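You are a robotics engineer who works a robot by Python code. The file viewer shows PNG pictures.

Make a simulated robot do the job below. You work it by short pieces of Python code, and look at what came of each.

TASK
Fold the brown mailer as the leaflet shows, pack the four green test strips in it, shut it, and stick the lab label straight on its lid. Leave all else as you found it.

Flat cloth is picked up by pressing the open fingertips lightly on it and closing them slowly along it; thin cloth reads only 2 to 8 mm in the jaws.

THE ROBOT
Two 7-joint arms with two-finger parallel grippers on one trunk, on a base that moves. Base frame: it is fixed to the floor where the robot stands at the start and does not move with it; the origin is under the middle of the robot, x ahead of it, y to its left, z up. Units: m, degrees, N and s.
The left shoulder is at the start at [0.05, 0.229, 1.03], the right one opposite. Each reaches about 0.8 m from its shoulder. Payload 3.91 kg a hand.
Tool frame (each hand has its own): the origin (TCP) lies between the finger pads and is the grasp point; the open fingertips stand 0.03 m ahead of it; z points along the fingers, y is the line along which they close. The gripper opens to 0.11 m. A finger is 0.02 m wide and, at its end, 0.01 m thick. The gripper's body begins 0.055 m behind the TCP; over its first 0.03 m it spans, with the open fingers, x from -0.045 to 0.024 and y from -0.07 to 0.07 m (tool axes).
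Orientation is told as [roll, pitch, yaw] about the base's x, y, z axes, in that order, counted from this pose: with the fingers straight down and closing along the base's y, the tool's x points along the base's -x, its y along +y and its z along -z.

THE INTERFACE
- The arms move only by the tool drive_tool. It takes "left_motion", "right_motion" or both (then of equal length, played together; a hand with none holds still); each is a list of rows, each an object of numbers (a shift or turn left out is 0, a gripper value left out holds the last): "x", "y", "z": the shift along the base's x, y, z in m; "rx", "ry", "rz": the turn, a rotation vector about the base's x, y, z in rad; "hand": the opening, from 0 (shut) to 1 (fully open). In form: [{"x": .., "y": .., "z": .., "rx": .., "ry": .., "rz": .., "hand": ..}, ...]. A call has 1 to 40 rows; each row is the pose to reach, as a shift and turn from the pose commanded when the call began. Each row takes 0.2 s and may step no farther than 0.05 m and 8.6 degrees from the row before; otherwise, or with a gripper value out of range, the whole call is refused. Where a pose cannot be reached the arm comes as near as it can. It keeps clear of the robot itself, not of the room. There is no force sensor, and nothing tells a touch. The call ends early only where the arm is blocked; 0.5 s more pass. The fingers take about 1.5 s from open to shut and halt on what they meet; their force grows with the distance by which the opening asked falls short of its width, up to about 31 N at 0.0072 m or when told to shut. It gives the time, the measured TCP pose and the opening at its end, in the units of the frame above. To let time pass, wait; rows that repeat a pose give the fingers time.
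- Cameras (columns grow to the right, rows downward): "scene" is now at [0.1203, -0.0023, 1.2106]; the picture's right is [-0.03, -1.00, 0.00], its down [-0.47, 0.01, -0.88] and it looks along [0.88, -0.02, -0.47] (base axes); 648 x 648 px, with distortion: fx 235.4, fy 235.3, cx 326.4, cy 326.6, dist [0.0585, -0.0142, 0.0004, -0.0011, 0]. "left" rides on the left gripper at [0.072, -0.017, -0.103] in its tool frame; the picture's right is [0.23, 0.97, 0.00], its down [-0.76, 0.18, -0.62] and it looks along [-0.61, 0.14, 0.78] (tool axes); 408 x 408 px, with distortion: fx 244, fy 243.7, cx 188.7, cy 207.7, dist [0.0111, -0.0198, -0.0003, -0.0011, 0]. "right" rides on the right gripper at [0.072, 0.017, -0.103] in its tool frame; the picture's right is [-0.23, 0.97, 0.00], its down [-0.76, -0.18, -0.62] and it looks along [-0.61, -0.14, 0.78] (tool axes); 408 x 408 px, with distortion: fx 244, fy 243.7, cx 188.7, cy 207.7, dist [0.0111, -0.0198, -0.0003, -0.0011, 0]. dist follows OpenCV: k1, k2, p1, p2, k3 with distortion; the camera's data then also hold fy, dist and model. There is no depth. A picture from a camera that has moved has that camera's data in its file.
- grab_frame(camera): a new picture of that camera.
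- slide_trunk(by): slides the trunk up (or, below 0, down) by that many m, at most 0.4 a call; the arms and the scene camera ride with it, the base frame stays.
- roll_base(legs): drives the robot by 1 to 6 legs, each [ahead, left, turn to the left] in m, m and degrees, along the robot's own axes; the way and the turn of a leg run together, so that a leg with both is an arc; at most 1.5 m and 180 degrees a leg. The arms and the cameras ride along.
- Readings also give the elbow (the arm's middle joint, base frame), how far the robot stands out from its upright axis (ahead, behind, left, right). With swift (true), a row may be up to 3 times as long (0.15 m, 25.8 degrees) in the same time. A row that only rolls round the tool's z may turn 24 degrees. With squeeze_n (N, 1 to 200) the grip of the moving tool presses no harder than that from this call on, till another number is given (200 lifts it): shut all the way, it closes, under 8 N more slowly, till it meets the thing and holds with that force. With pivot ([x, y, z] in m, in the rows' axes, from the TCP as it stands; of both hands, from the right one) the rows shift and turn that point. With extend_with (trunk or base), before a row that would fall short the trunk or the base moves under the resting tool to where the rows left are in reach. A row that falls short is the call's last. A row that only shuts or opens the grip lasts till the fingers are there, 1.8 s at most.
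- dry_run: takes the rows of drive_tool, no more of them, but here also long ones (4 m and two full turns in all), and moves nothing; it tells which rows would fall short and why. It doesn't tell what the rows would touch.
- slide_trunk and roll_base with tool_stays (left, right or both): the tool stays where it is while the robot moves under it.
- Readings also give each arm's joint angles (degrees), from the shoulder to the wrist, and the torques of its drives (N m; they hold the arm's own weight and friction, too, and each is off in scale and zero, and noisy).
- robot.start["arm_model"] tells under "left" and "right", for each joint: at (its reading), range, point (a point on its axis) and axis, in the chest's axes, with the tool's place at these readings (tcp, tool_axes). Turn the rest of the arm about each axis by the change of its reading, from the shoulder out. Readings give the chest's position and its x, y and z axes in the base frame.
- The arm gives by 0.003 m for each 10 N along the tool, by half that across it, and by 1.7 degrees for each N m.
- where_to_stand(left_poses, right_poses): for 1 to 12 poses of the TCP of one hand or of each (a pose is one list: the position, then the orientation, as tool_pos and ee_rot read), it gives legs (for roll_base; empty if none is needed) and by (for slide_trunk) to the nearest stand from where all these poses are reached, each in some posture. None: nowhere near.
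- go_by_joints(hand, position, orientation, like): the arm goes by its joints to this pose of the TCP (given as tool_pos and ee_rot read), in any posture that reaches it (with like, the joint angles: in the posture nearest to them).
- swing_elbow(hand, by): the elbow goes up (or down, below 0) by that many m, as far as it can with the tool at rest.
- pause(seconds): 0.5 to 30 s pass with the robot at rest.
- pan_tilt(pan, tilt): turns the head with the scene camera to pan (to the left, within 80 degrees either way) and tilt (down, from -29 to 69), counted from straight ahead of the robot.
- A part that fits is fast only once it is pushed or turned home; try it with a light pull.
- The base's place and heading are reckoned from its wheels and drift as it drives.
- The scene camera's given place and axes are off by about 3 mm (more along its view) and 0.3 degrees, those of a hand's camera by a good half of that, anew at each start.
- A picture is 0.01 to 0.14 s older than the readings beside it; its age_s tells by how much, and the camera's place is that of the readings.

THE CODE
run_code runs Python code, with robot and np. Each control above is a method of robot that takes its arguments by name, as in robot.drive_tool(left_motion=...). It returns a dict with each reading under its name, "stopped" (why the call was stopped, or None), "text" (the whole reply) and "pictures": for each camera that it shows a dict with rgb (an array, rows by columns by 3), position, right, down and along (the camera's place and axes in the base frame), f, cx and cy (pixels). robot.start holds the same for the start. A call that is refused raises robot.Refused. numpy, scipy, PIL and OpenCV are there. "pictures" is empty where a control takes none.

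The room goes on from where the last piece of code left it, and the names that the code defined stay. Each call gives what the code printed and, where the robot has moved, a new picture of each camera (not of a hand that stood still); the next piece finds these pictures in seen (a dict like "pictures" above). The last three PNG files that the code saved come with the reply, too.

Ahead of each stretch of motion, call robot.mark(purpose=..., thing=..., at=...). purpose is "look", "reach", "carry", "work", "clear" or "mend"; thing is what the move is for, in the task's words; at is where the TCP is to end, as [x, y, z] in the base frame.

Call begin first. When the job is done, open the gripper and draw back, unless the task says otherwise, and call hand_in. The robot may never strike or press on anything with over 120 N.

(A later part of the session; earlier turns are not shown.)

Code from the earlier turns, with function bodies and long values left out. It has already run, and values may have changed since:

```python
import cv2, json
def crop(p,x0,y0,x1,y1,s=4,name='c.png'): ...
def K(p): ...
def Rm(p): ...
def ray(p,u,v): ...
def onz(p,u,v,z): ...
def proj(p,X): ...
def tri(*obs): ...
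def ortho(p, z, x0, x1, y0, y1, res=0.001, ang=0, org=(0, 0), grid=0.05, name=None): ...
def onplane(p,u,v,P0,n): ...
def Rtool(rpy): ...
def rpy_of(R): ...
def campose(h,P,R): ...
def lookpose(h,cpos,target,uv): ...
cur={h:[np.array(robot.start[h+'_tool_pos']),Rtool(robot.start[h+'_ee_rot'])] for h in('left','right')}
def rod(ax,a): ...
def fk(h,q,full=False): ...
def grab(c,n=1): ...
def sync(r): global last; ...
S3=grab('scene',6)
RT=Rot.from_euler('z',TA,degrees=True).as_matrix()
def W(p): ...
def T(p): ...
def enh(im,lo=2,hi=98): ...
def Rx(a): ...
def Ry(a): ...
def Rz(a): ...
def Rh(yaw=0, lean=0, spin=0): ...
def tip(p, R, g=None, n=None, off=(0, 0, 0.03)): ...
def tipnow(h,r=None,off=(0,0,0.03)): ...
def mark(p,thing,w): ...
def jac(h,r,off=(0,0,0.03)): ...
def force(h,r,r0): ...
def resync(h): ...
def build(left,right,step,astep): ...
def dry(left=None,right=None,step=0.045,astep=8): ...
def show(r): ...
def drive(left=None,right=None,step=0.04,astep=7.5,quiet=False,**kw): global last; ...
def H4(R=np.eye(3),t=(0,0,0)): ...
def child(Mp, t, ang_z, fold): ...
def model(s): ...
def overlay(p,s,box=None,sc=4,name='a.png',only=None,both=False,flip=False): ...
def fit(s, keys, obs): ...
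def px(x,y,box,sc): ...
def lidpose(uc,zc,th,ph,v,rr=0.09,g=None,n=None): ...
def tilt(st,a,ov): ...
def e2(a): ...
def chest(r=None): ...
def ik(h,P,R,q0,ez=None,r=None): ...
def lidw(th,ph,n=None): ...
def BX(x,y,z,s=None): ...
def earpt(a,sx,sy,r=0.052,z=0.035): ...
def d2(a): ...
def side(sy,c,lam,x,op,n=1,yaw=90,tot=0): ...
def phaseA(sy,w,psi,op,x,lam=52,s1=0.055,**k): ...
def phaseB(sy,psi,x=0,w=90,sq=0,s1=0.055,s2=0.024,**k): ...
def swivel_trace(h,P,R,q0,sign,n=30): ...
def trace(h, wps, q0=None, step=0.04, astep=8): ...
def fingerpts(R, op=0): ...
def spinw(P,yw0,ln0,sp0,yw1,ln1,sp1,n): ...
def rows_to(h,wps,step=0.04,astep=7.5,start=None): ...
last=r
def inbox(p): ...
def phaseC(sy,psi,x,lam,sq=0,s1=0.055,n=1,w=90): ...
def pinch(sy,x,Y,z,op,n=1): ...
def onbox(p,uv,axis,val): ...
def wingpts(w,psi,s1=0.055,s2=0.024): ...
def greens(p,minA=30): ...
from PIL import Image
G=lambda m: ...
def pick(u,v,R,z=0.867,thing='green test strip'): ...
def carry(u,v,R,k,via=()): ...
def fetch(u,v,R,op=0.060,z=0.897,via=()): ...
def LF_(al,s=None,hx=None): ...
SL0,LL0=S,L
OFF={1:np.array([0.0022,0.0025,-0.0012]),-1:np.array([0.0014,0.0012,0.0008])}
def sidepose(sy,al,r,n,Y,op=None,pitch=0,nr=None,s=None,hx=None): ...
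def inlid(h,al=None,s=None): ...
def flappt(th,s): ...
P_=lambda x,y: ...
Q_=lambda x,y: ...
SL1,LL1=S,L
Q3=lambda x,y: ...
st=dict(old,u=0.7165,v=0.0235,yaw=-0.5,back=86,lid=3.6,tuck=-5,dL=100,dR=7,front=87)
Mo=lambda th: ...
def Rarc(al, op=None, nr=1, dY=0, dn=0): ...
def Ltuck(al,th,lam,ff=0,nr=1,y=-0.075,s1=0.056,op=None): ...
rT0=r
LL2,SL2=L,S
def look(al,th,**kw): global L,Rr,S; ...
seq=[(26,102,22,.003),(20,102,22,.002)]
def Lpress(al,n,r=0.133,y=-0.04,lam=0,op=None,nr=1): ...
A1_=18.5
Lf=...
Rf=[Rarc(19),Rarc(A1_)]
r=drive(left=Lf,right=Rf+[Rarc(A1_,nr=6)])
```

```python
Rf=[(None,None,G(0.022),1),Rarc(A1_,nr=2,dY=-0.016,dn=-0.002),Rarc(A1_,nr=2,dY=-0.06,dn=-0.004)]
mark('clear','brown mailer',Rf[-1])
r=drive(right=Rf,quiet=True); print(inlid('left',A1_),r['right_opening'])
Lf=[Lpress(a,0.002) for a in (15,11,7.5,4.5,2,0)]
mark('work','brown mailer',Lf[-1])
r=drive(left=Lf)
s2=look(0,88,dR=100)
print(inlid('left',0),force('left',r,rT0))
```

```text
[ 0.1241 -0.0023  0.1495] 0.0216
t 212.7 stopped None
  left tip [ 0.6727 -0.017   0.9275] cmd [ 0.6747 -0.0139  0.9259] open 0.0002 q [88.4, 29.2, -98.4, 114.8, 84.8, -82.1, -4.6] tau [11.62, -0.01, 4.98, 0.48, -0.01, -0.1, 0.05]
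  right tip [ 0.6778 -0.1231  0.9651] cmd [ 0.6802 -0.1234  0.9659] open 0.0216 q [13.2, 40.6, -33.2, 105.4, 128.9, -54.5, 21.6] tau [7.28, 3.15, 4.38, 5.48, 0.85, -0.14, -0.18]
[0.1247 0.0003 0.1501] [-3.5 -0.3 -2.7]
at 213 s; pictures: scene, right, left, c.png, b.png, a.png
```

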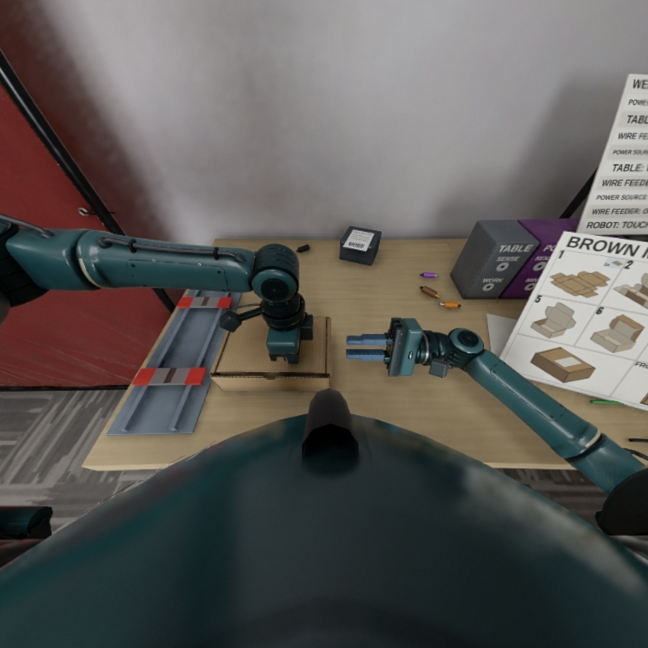

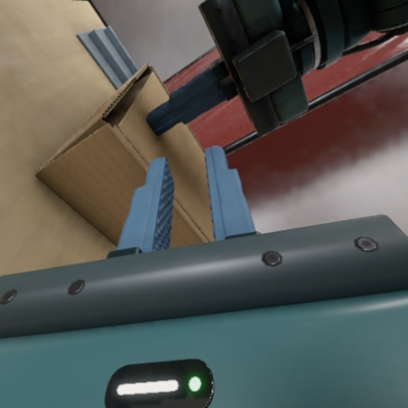

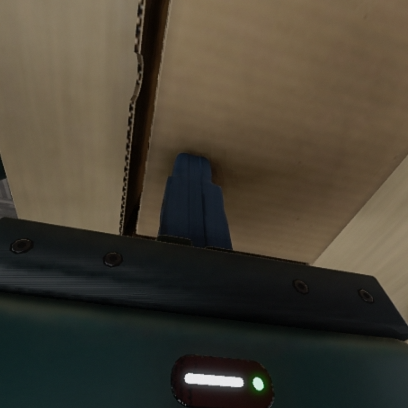

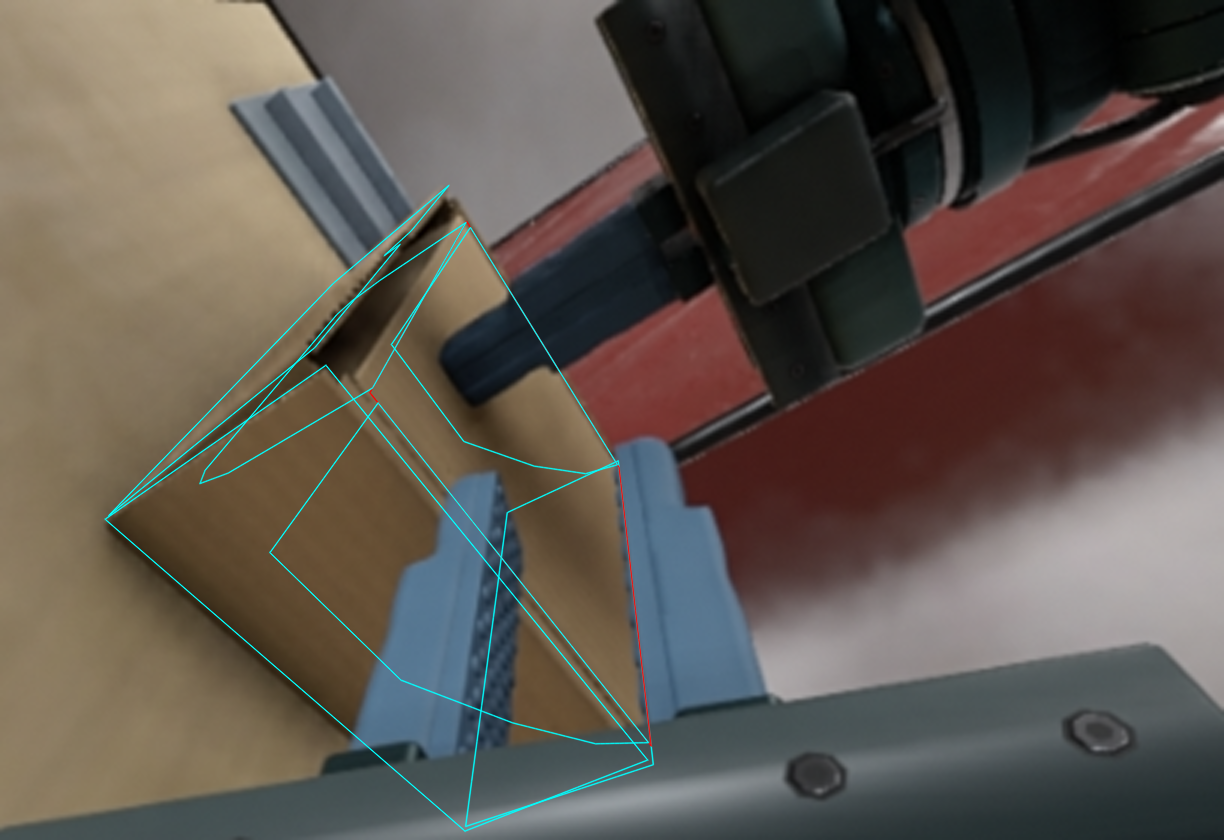

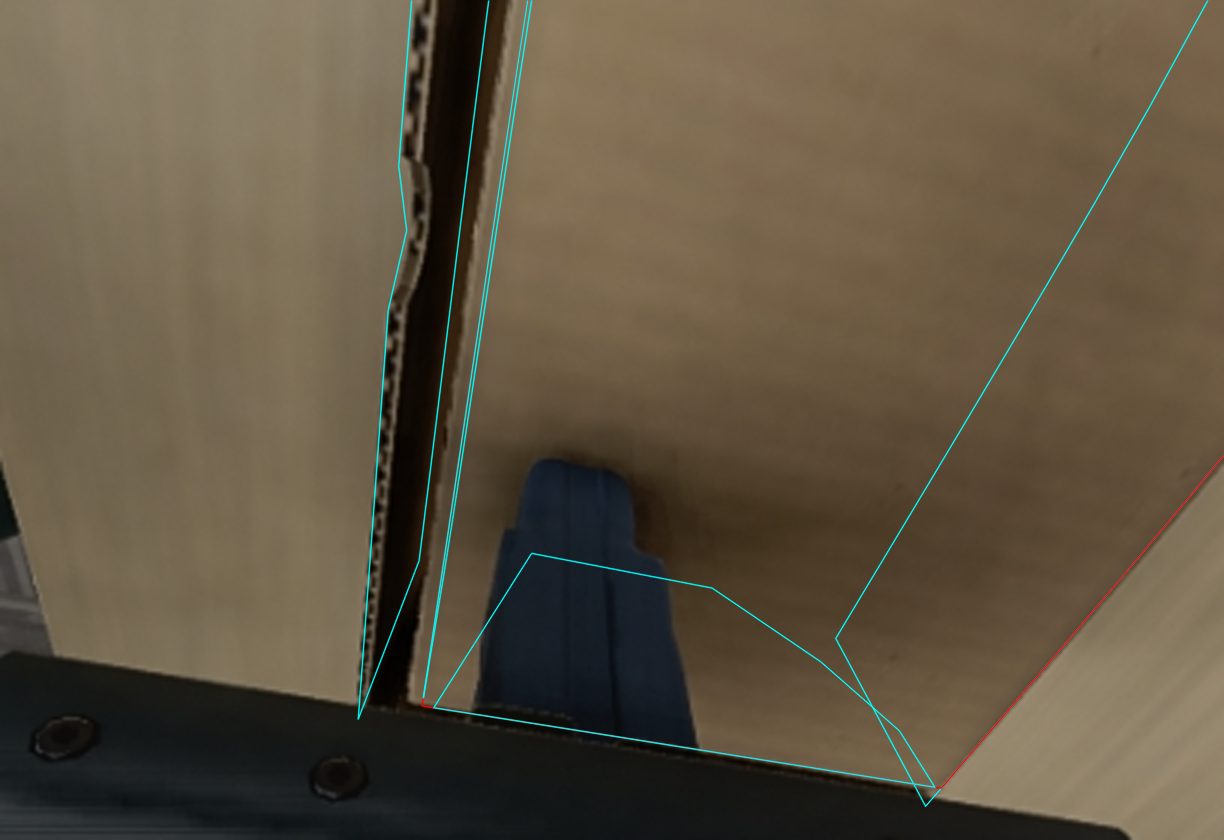

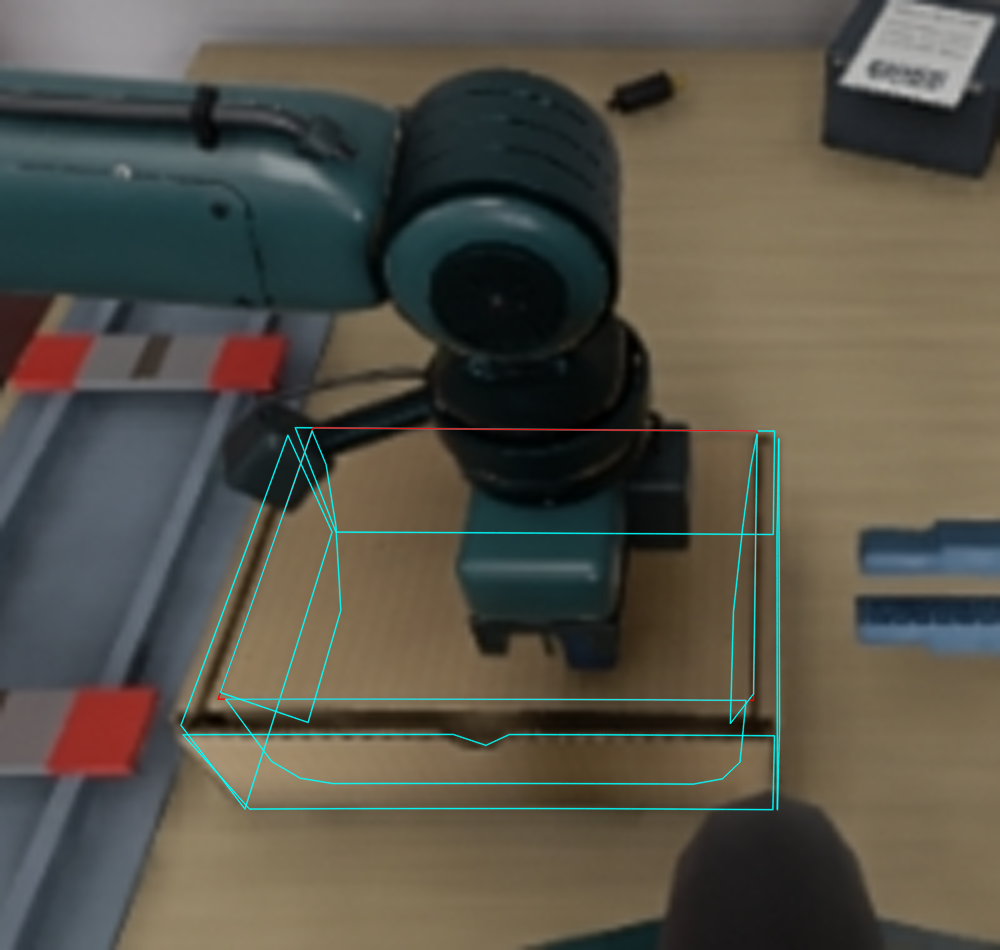

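```python
w=Lpress(0,0.008,nr=2); mark('work','brown mailer',w)
r=drive(left=[w]); print(inlid('left',0),force('left',r,rT0))
Rr=grab('right',3); crop(Rr,20,40,240,260,5,'c.png')
```

```text
t 213.3 stopped None
  left tip [ 0.6739 -0.015   0.9249] cmd [ 0.6747 -0.0139  0.9199] open 0.0002 q [88.0, 29.0, -98.6, 114.6, 84.3, -82.0, -4.5] tau [9.43, -1.13, 3.73, 0.07, -0.15, 0.69, 0.09]
  right tip [ 0.6776 -0.1229  0.9656] cmd [ 0.6802 -0.1234  0.9659] open 0.0216 q [13.2, 40.6, -33.2, 105.5, 128.8, -54.5, 21.6] tau [7.5, 3.36, 4.22, 4.84, 0.91, -0.25, -0.28]
[0.1235 0.0029 0.148 ] [ -2.4  -4.2 -10.5]
at 213 s; pictures: scene, left, c.png
```

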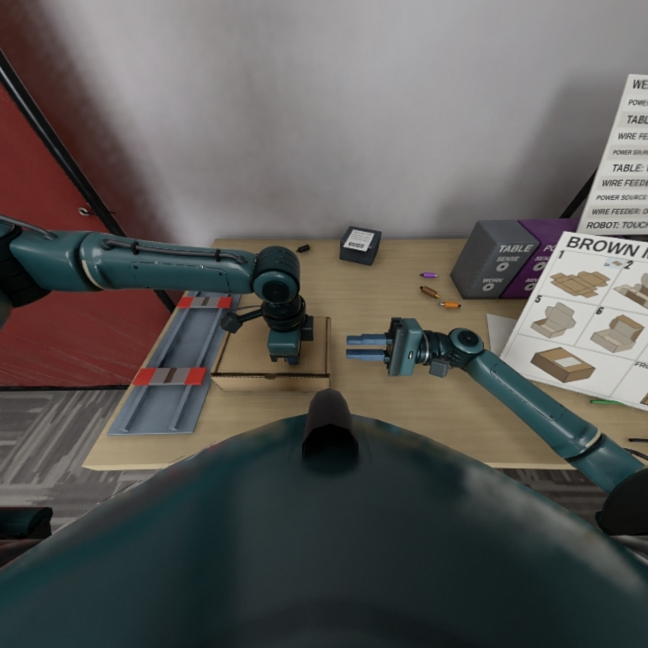

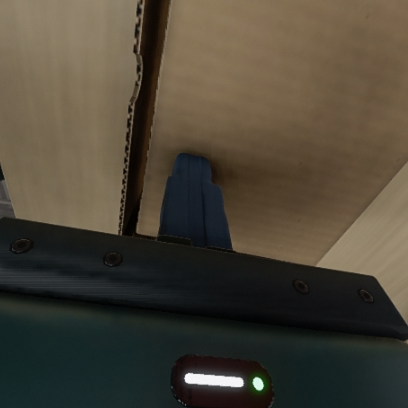

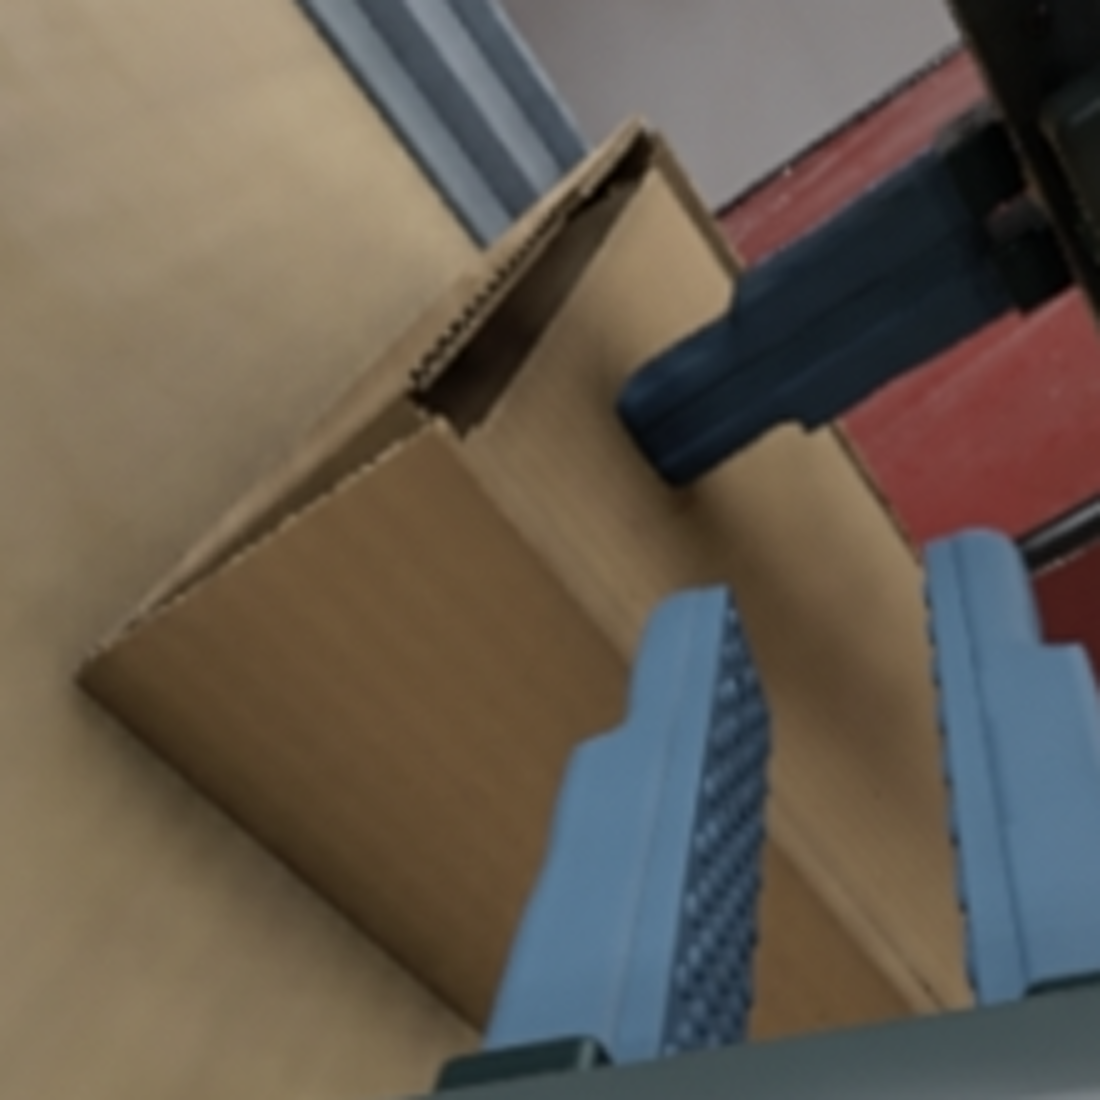

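```python
w=Lpress(0,-0.022,nr=3); mark('clear','brown mailer',w)
r=drive(left=[w]); print(inlid('left',0),force('left',r,rT0))
s2=look(0,88,dR=100)
crop(Rr,20,40,240,260,5,'c.png')
```

```text
t 214.3 stopped None
  left tip [ 0.6727 -0.0147  0.9493] cmd [ 0.6747 -0.0139  0.9499] open 0.0002 q [90.4, 29.6, -96.1, 115.5, 87.7, -84.3, -4.6] tau [12.71, 0.73, 5.67, 0.18, -0.04, -0.02, 0.0]
  right tip [ 0.6779 -0.1231  0.9654] cmd [ 0.6802 -0.1234  0.9659] open 0.0216 q [13.2, 40.6, -33.2, 105.5, 128.8, -54.5, 21.6] tau [7.64, 3.48, 4.25, 5.08, 0.9, -0.21, -0.22]
[ 0.1248 -0.0215  0.1478] [-2.6  0.9 -0.1]
at 214 s; pictures: scene, left, b.png, a.png, c.png
```

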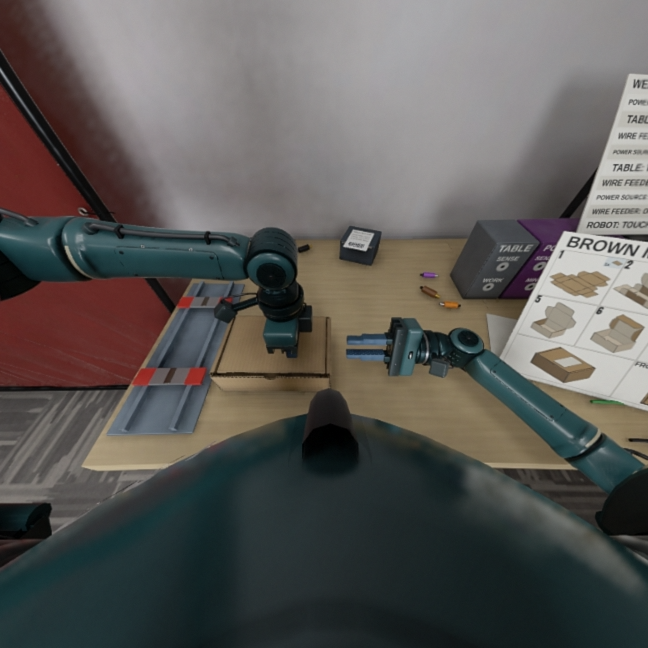

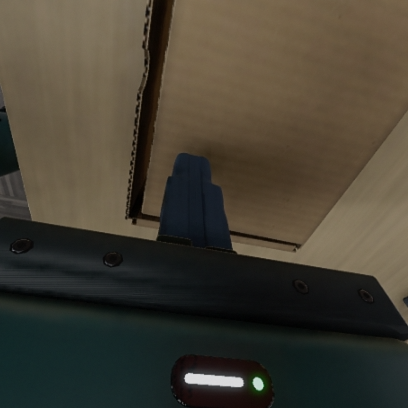

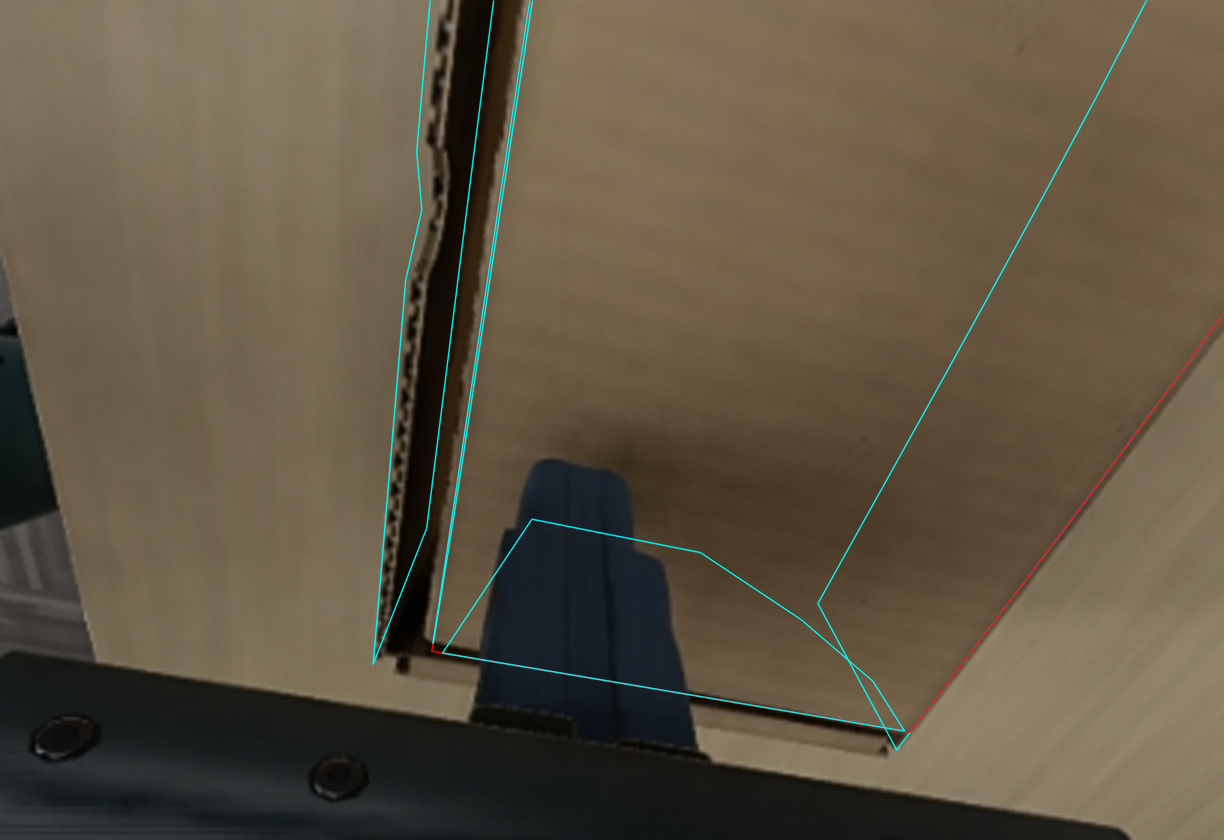

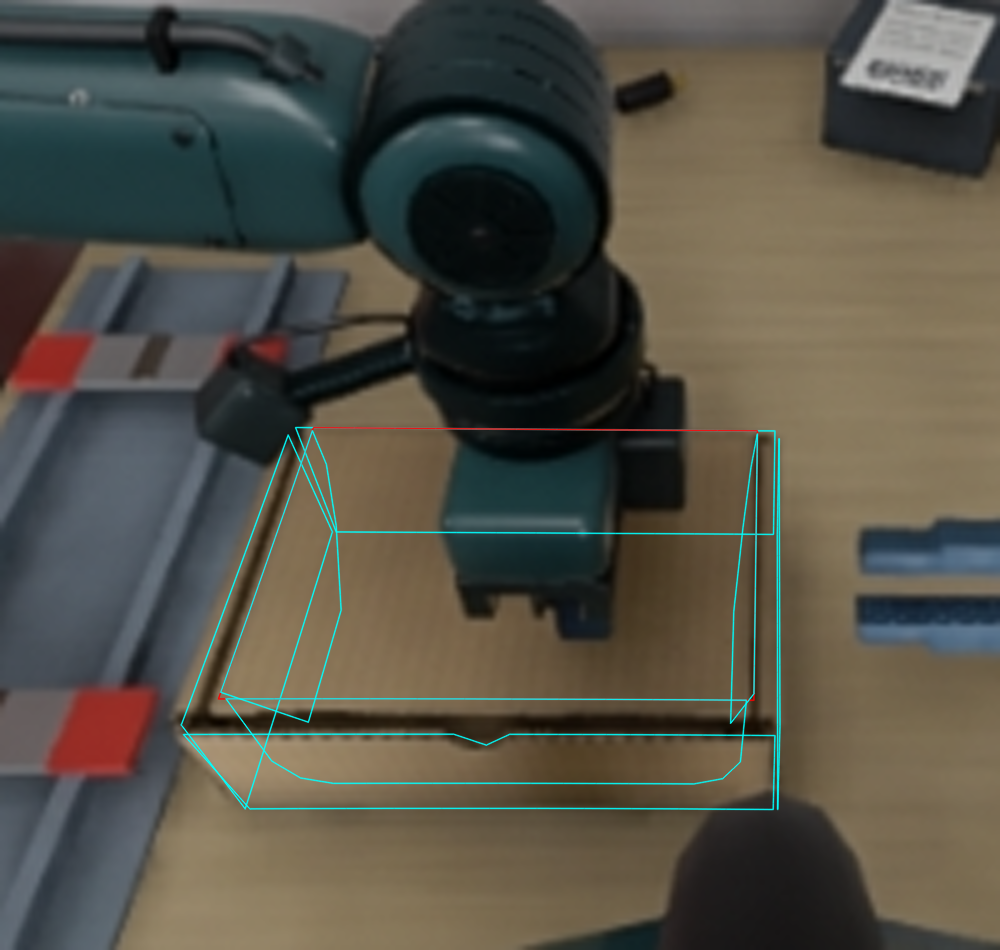

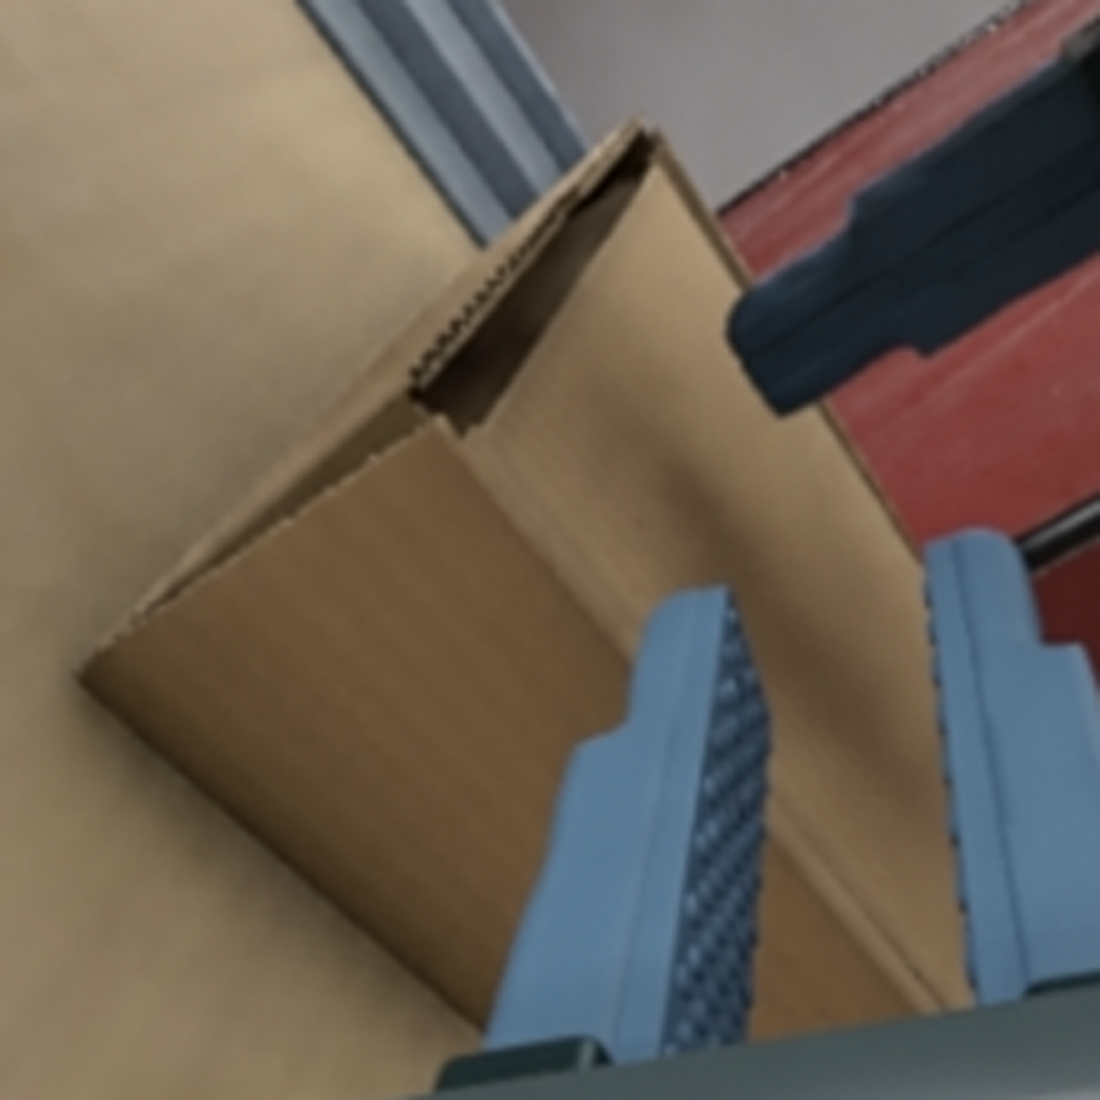

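```python
Rshut=Rr
crop(LL2,295,155,408,250,10,'a.png')
S=grab('scene',8)
crop(S,332,220,388,270,18,'b.png')
crop(S,490,225,648,420,6,'c.png')
```

```text
at 214 s; pictures: a.png, b.png, c.png
```

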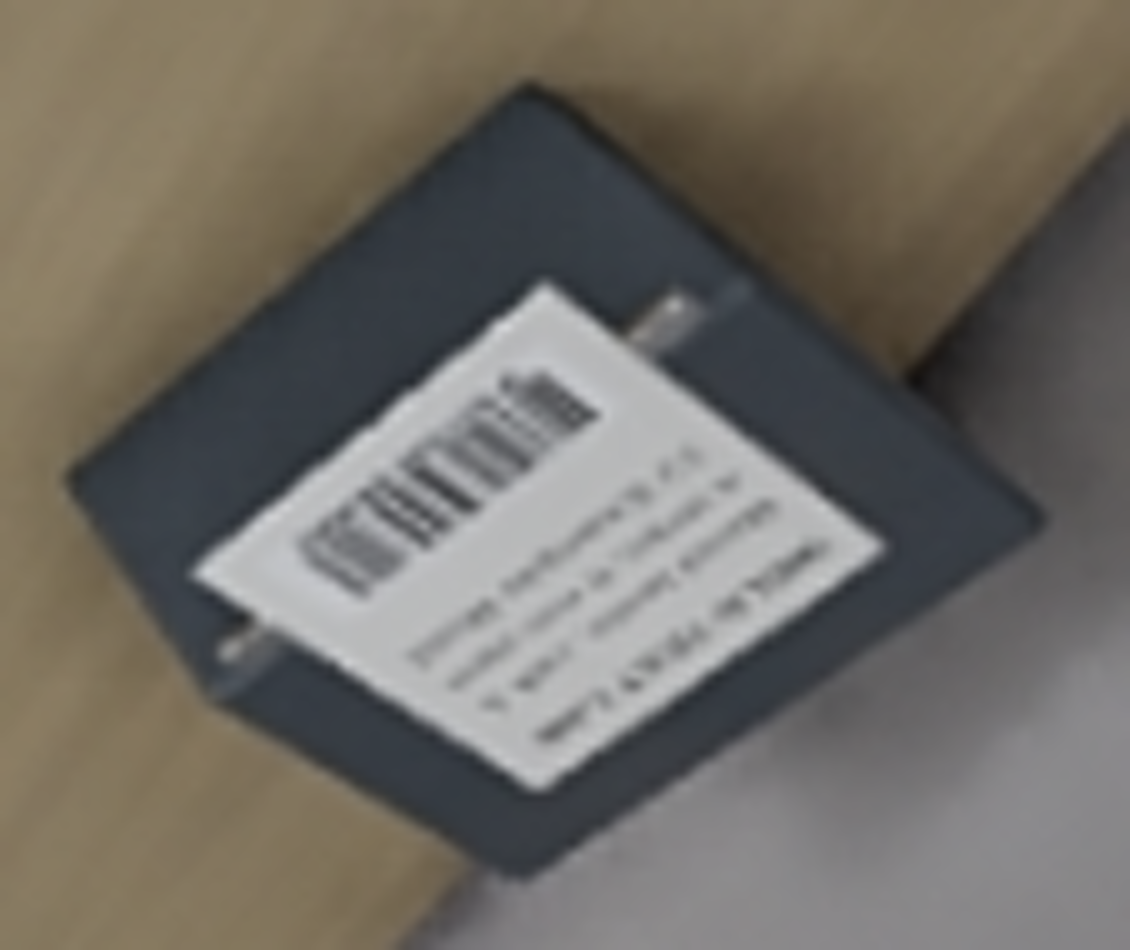

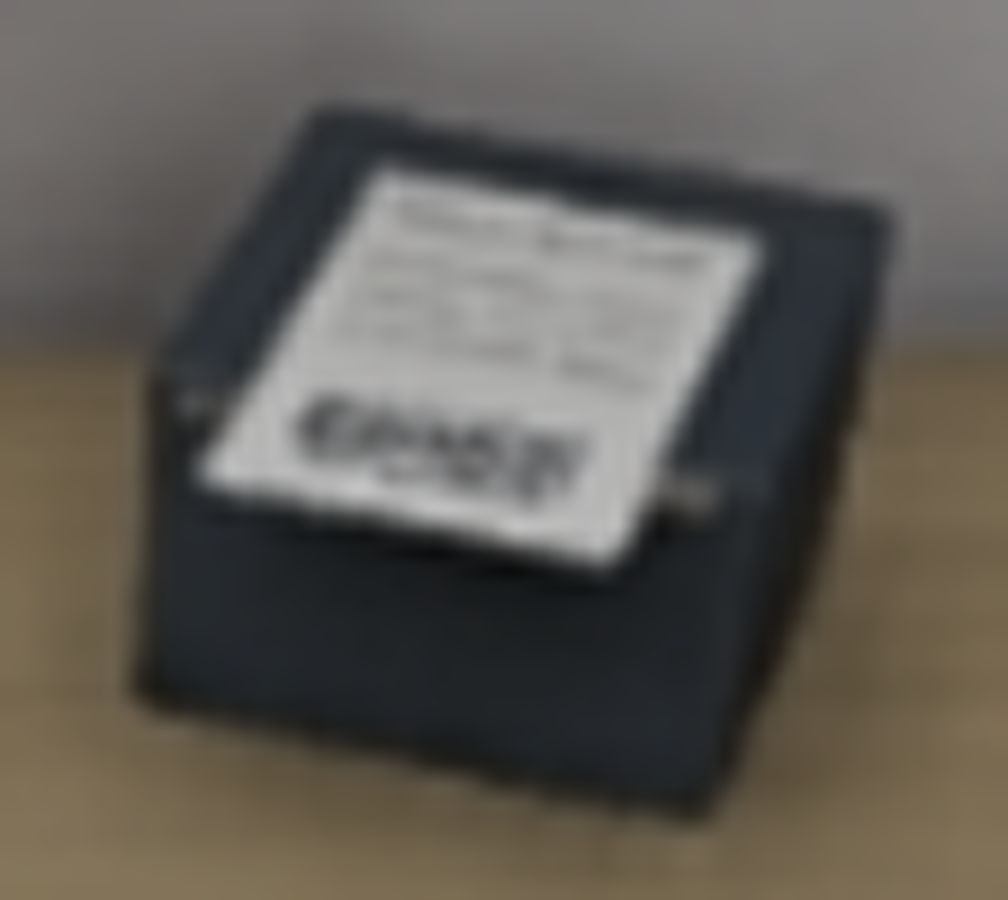

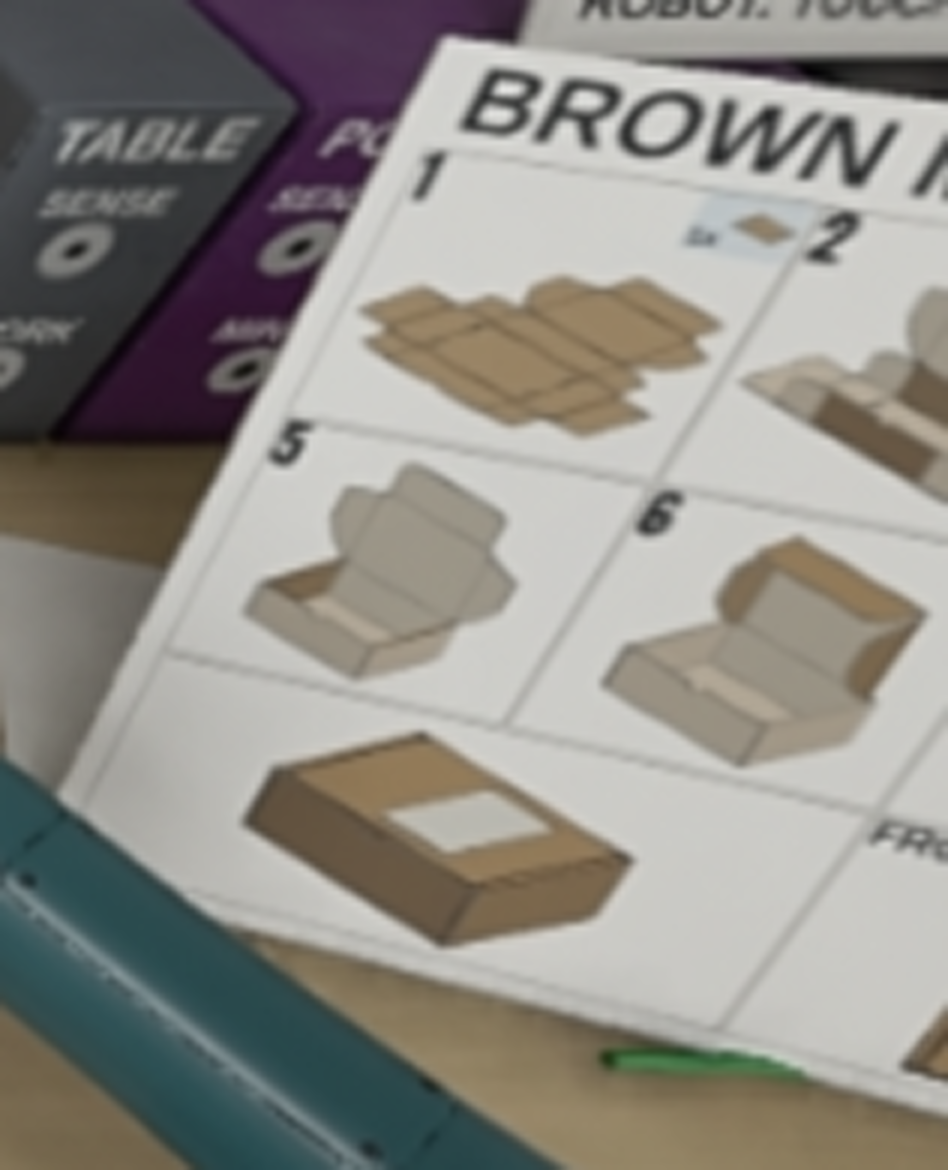

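```python
crop(LL1,320,60,408,135,11,'a.png')
crop(LL0,305,60,408,150,10,'b.png')
crop(S3,430,185,648,365,6,'c.png')
```

```text
at 214 s; pictures: a.png, b.png, c.png
```

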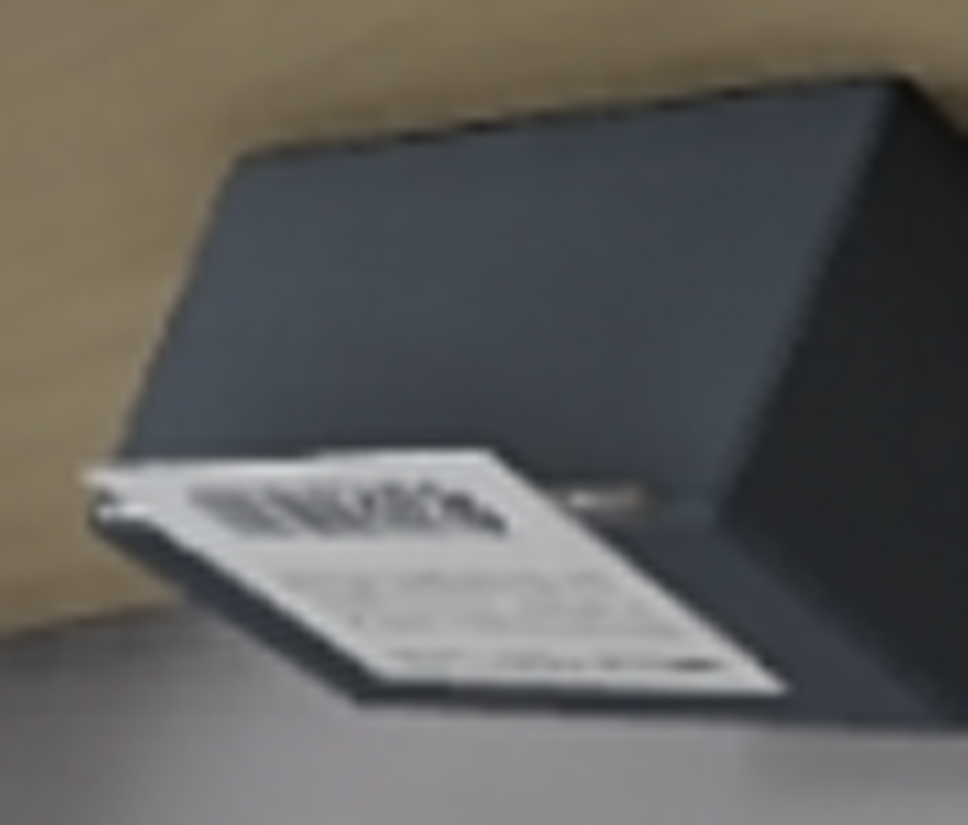

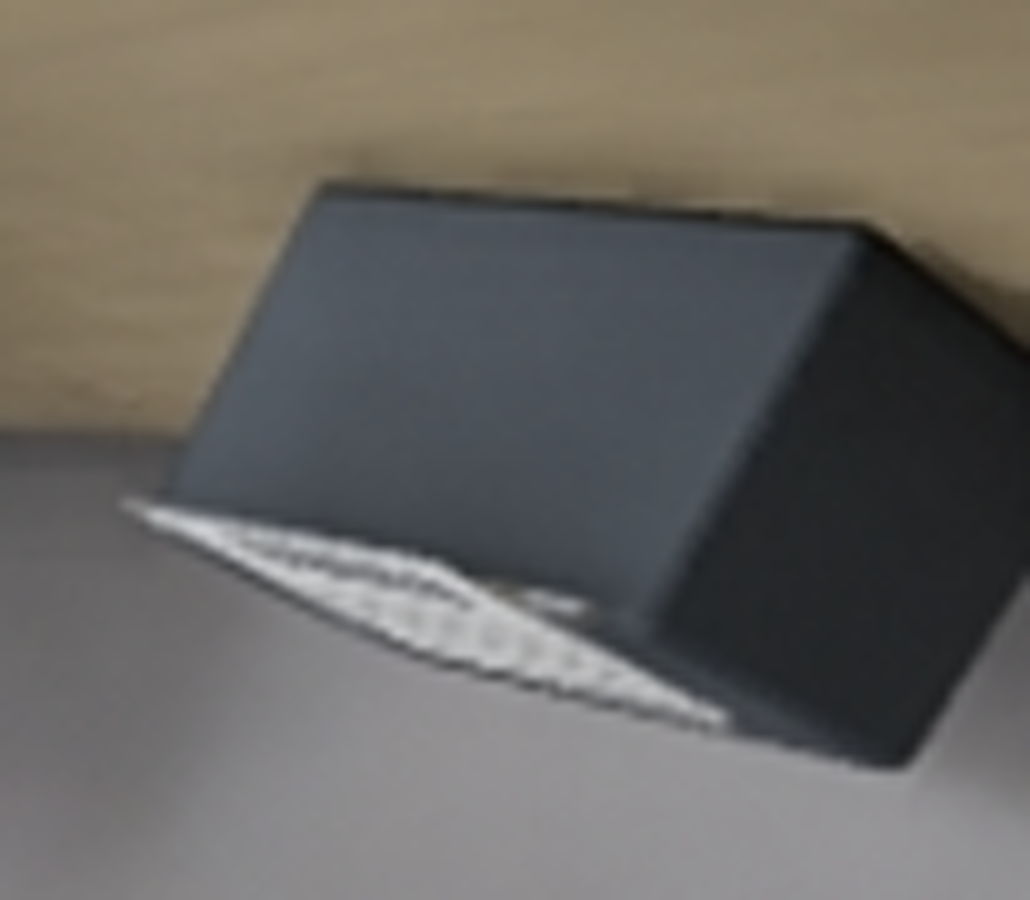

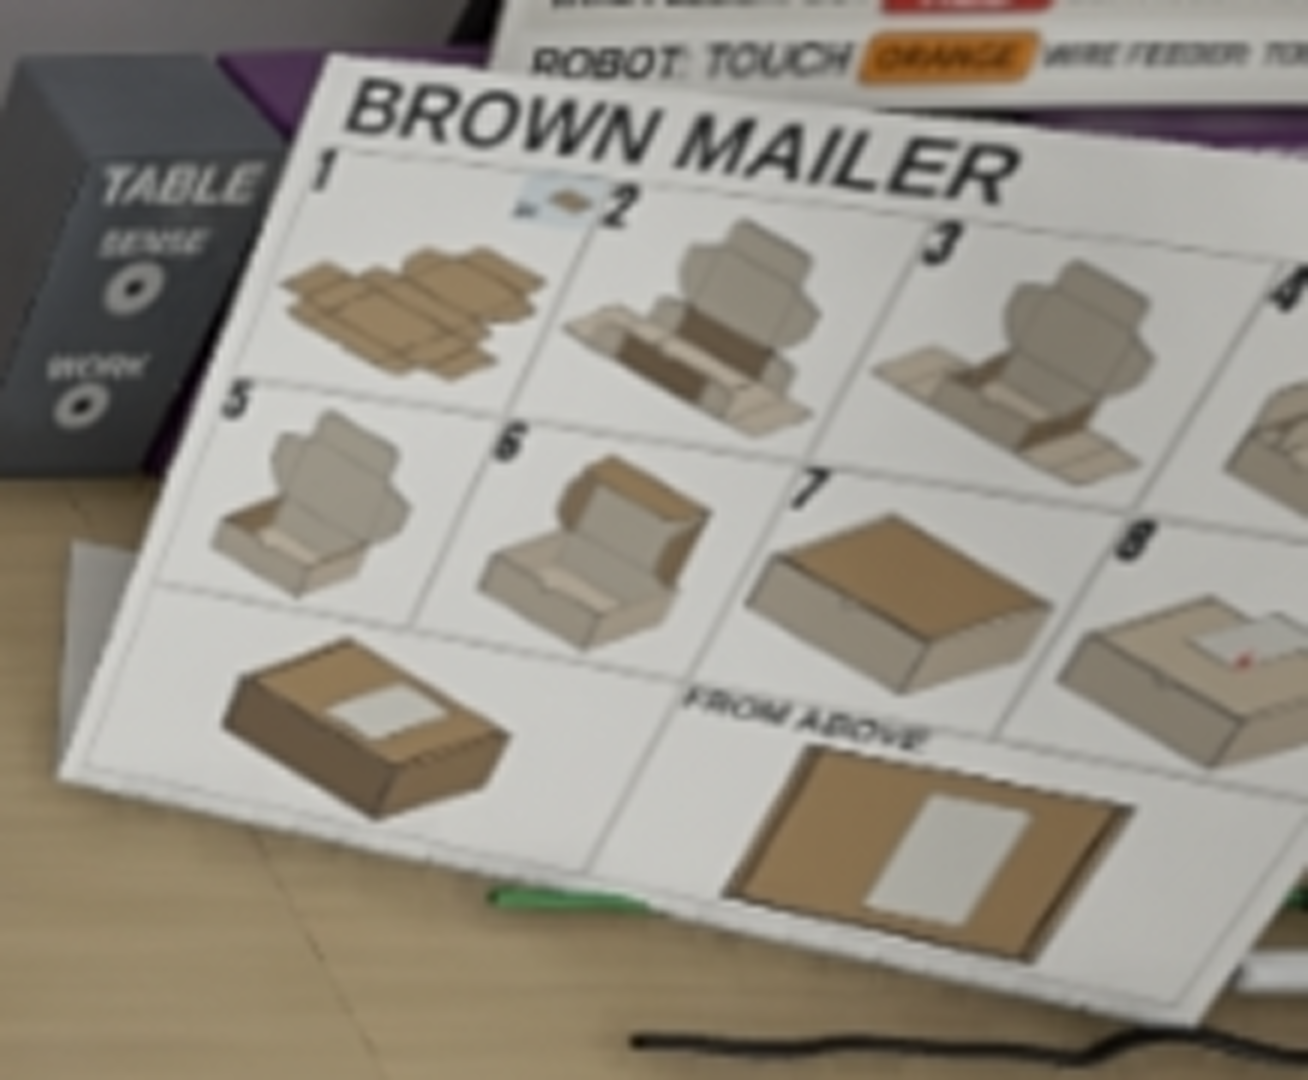

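```python
def c_(x0,y0,s): return lambda x,y:(x0+(x+0.5)/s-0.5,y0+(y+0.5)/s-0.5)
a2=c_(295,155,10); sS=c_(332,220,18); a1=c_(320,60,11); a0=c_(305,60,10)
pts={'NL':[(LL2,*a2(545,280)),(S,*sS(196,481)),(LL1,*a1(490,450)),(LL0,*a0(420,552))],
     'NR':[(LL2,*a2(188,574)),(S,*sS(614,568)),(LL1,*a1(72,470)),(LL0,*a0(110,497))],
     'FL':[(LL2,*a2(888,546)),(S,*sS(378,168)),(LL1,*a1(795,692)),(LL0,*a0(742,726))],
     'FR':[(LL2,*a2(538,794)),(S,*sS(768,236)),(LL1,*a1(382,678))],
     'dTL':[(LL2,*a2(752,280)),(S,*sS(150,372)),(LL1,*a1(718,522)),(LL0,*a0(650,635))],
     'dTR':[(LL2,*a2(208,700)),(S,*sS(778,482)),(LL1,*a1(88,520))],
     'dBL':[(LL2,*a2(530,80)),(S,*sS(132,700)),(LL1,*a1(897,76)),(LL0,*a0(862,225))],
     'dBR':[(LL2,*a2(65,478)),(S,*sS(712,822)),(LL1,*a1(238,156)),(LL0,*a0(322,184))],
     'barL':[(LL2,*a2(690,295)),(LL1,*a1(645,492)),(LL0,*a0(590,602))]}
LP={}
for k,o in pts.items():
    X,e=tri(*o); LP[k]=T(X); print(k,np.round(LP[k],4),e)
print('w',np.linalg.norm(LP['NL']-LP['NR']),np.linalg.norm(LP['FL']-LP['FR']),'l',np.linalg.norm(LP['NL']-LP['FL']),np.linalg.norm(LP['NR']-LP['FR']))
d=(LP['FL']+LP['FR']-LP['NL']-LP['NR'])/2; print(np.degrees(np.arctan2(d[1],d[0])),d)
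e=LP['dBL']-LP['dBR']; print(np.degrees(np.arctan2(-e[0],e[1])))
```

```text
NL [ 1.1064 -0.1389  0.927 ] [0.0019, 0.0019, 0.0028, 0.0031]
NR [ 1.0805 -0.2115  0.9266] [0.0016, 0.0028, 0.0018, 0.0008]
FL [ 1.2163 -0.1802  0.9272] [0.0021, 0.0018, 0.0015, 0.0003]
FR [ 1.188  -0.2526  0.9278] [0.0015, 0.0014, 0.0007]
dTL [ 1.1482 -0.1324  0.9253] [0.002, 0.0028, 0.0017, 0.0011]
dTR [ 1.1074 -0.244   0.9237] [0.0009, 0.0006, 0.0004]
dBL [ 1.1467 -0.1323  0.8543] [0.002, 0.0021, 0.0011, 0.0011]
dBR [ 1.108  -0.2432  0.852 ] [0.0013, 0.0014, 0.0004, 0.0007]
barL [ 1.1407 -0.1404  0.9233] [0.0002, 0.0001, 0.0002]
w 0.07704931537616334 0.07778381520925083 l 0.11748450103838162 0.11513316727935571
-20.759376523881865 [ 0.1088 -0.0412  0.0007]
-19.26292632992396
at 214 s; pictures: none, as the robot has not moved
```

```python
LY=-20.0; LN=np.array([1.0935,-0.1752,0.927])
ea=Rz(LY)@np.array([1.,0,0]); eb=Rz(LY)@np.array([0,1.,0])
REL=32
def Rlev(yaw):
    z=Rz(yaw)@np.array([1.,0,0]); x=Rz(yaw)@np.array([0,1.,0])
    return np.column_stack([x,np.cross(z,x),z])
RG=Rlev(LY+REL); zg=RG[:,2]
GP=LN+0.017*ea-0.008*eb
print(GP,np.round(RG,2),np.round(RT.T@cur['right'][1],2))
Rw=[tip((0.76,-0.15,0.985),Ry(8)@Rlev(68),G(0.022)),tip((0.92,-0.185,0.975),Rlev(35)),tip(GP-0.065*zg+[0,0,0.012],RG),tip(GP-0.04*zg+OFF[-1],RG)]
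dry(right=Rw+[tip(GP+OFF[-1],RG)])
for t_ in trace('right',Rw+[tip(GP,RG)])[::2]: print(t_)
RP_=Ry(11)@Rlev(REL)
Rc=[tip(GP+[-0.03,0,0.04],RG),tip((0.85,-0.18,0.985),Rlev(22)),tip((0.70,-0.12,0.985),Ry(6)@Rlev(REL)),tip((0.683,-0.002,0.965),RP_),tip((0.683,-0.002,0.947),RP_),tip((0.64,-0.03,0.96),RP_)]
dry(right=Rw+[tip(GP,RG)]+Rc)
# body size check
im=S['rgb'].copy(); im=cv2.resize(im[300:400,335:465],None,fx=8,fy=8,interpolation=cv2.INTER_CUBIC)
Pm=np.array(last['right_tool_pos']); Rm_=Rtool(last['right_ee_rot'])
for yy in (-0.07,-0.06,0.06,0.07):
    for xx in (0.024,-0.024):
        q=proj(S,Pm+Rm_@np.array([xx,yy,-0.057])); q=np.ravel(q)
        cv2.circle(im,(int((q[0]-335+.5)*8),int((q[1]-300+.5)*8)),4,(255,255,0) if abs(yy)<0.065 else (255,0,0),-1)
Image.fromarray(im).save('a.png')
```

```text
[ 1.1067 -0.1885  0.927 ] [[-0.21  0.    0.98]
 [ 0.98 -0.    0.21]
 [ 0.    1.    0.  ]] [[-0.95  0.32  0.01]
 [ 0.01  0.    1.  ]
 [ 0.32  0.95 -0.  ]]
13 every row is in reach
(array([ 13.,  41., -32., 107., 126., -48.,  22.]), np.float64(0.0), array([ 0.42, -0.51,  0.97]))
(array([ 14.,  42., -30., 109., 119., -35.,  24.]), np.float64(0.0), array([ 0.42, -0.51,  0.98]))
(array([ 18.,  40., -33., 104., 111., -22.,  27.]), np.float64(0.0), array([ 0.44, -0.5 ,  0.97]))
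(array([ 28.,  39., -45.,  97., 102.,  -4.,  36.]), np.float64(0.0), array([ 0.48, -0.5 ,  0.99]))
(array([ 40.,  36., -60.,  87., 118.,  14.,  25.]), np.float64(0.0), array([ 0.53, -0.48,  1.01]))
(array([ 44.,  26., -60.,  71., 119.,  21.,  22.]), np.float64(0.0), array([ 0.56, -0.43,  1.  ]))
(array([ 52.,  14., -64.,  47., 103.,  23.,  42.]), np.float64(0.0), array([ 0.6 , -0.37,  1.02]))
31 every row is in reach
at 214 s; pictures: scene, a.png
```

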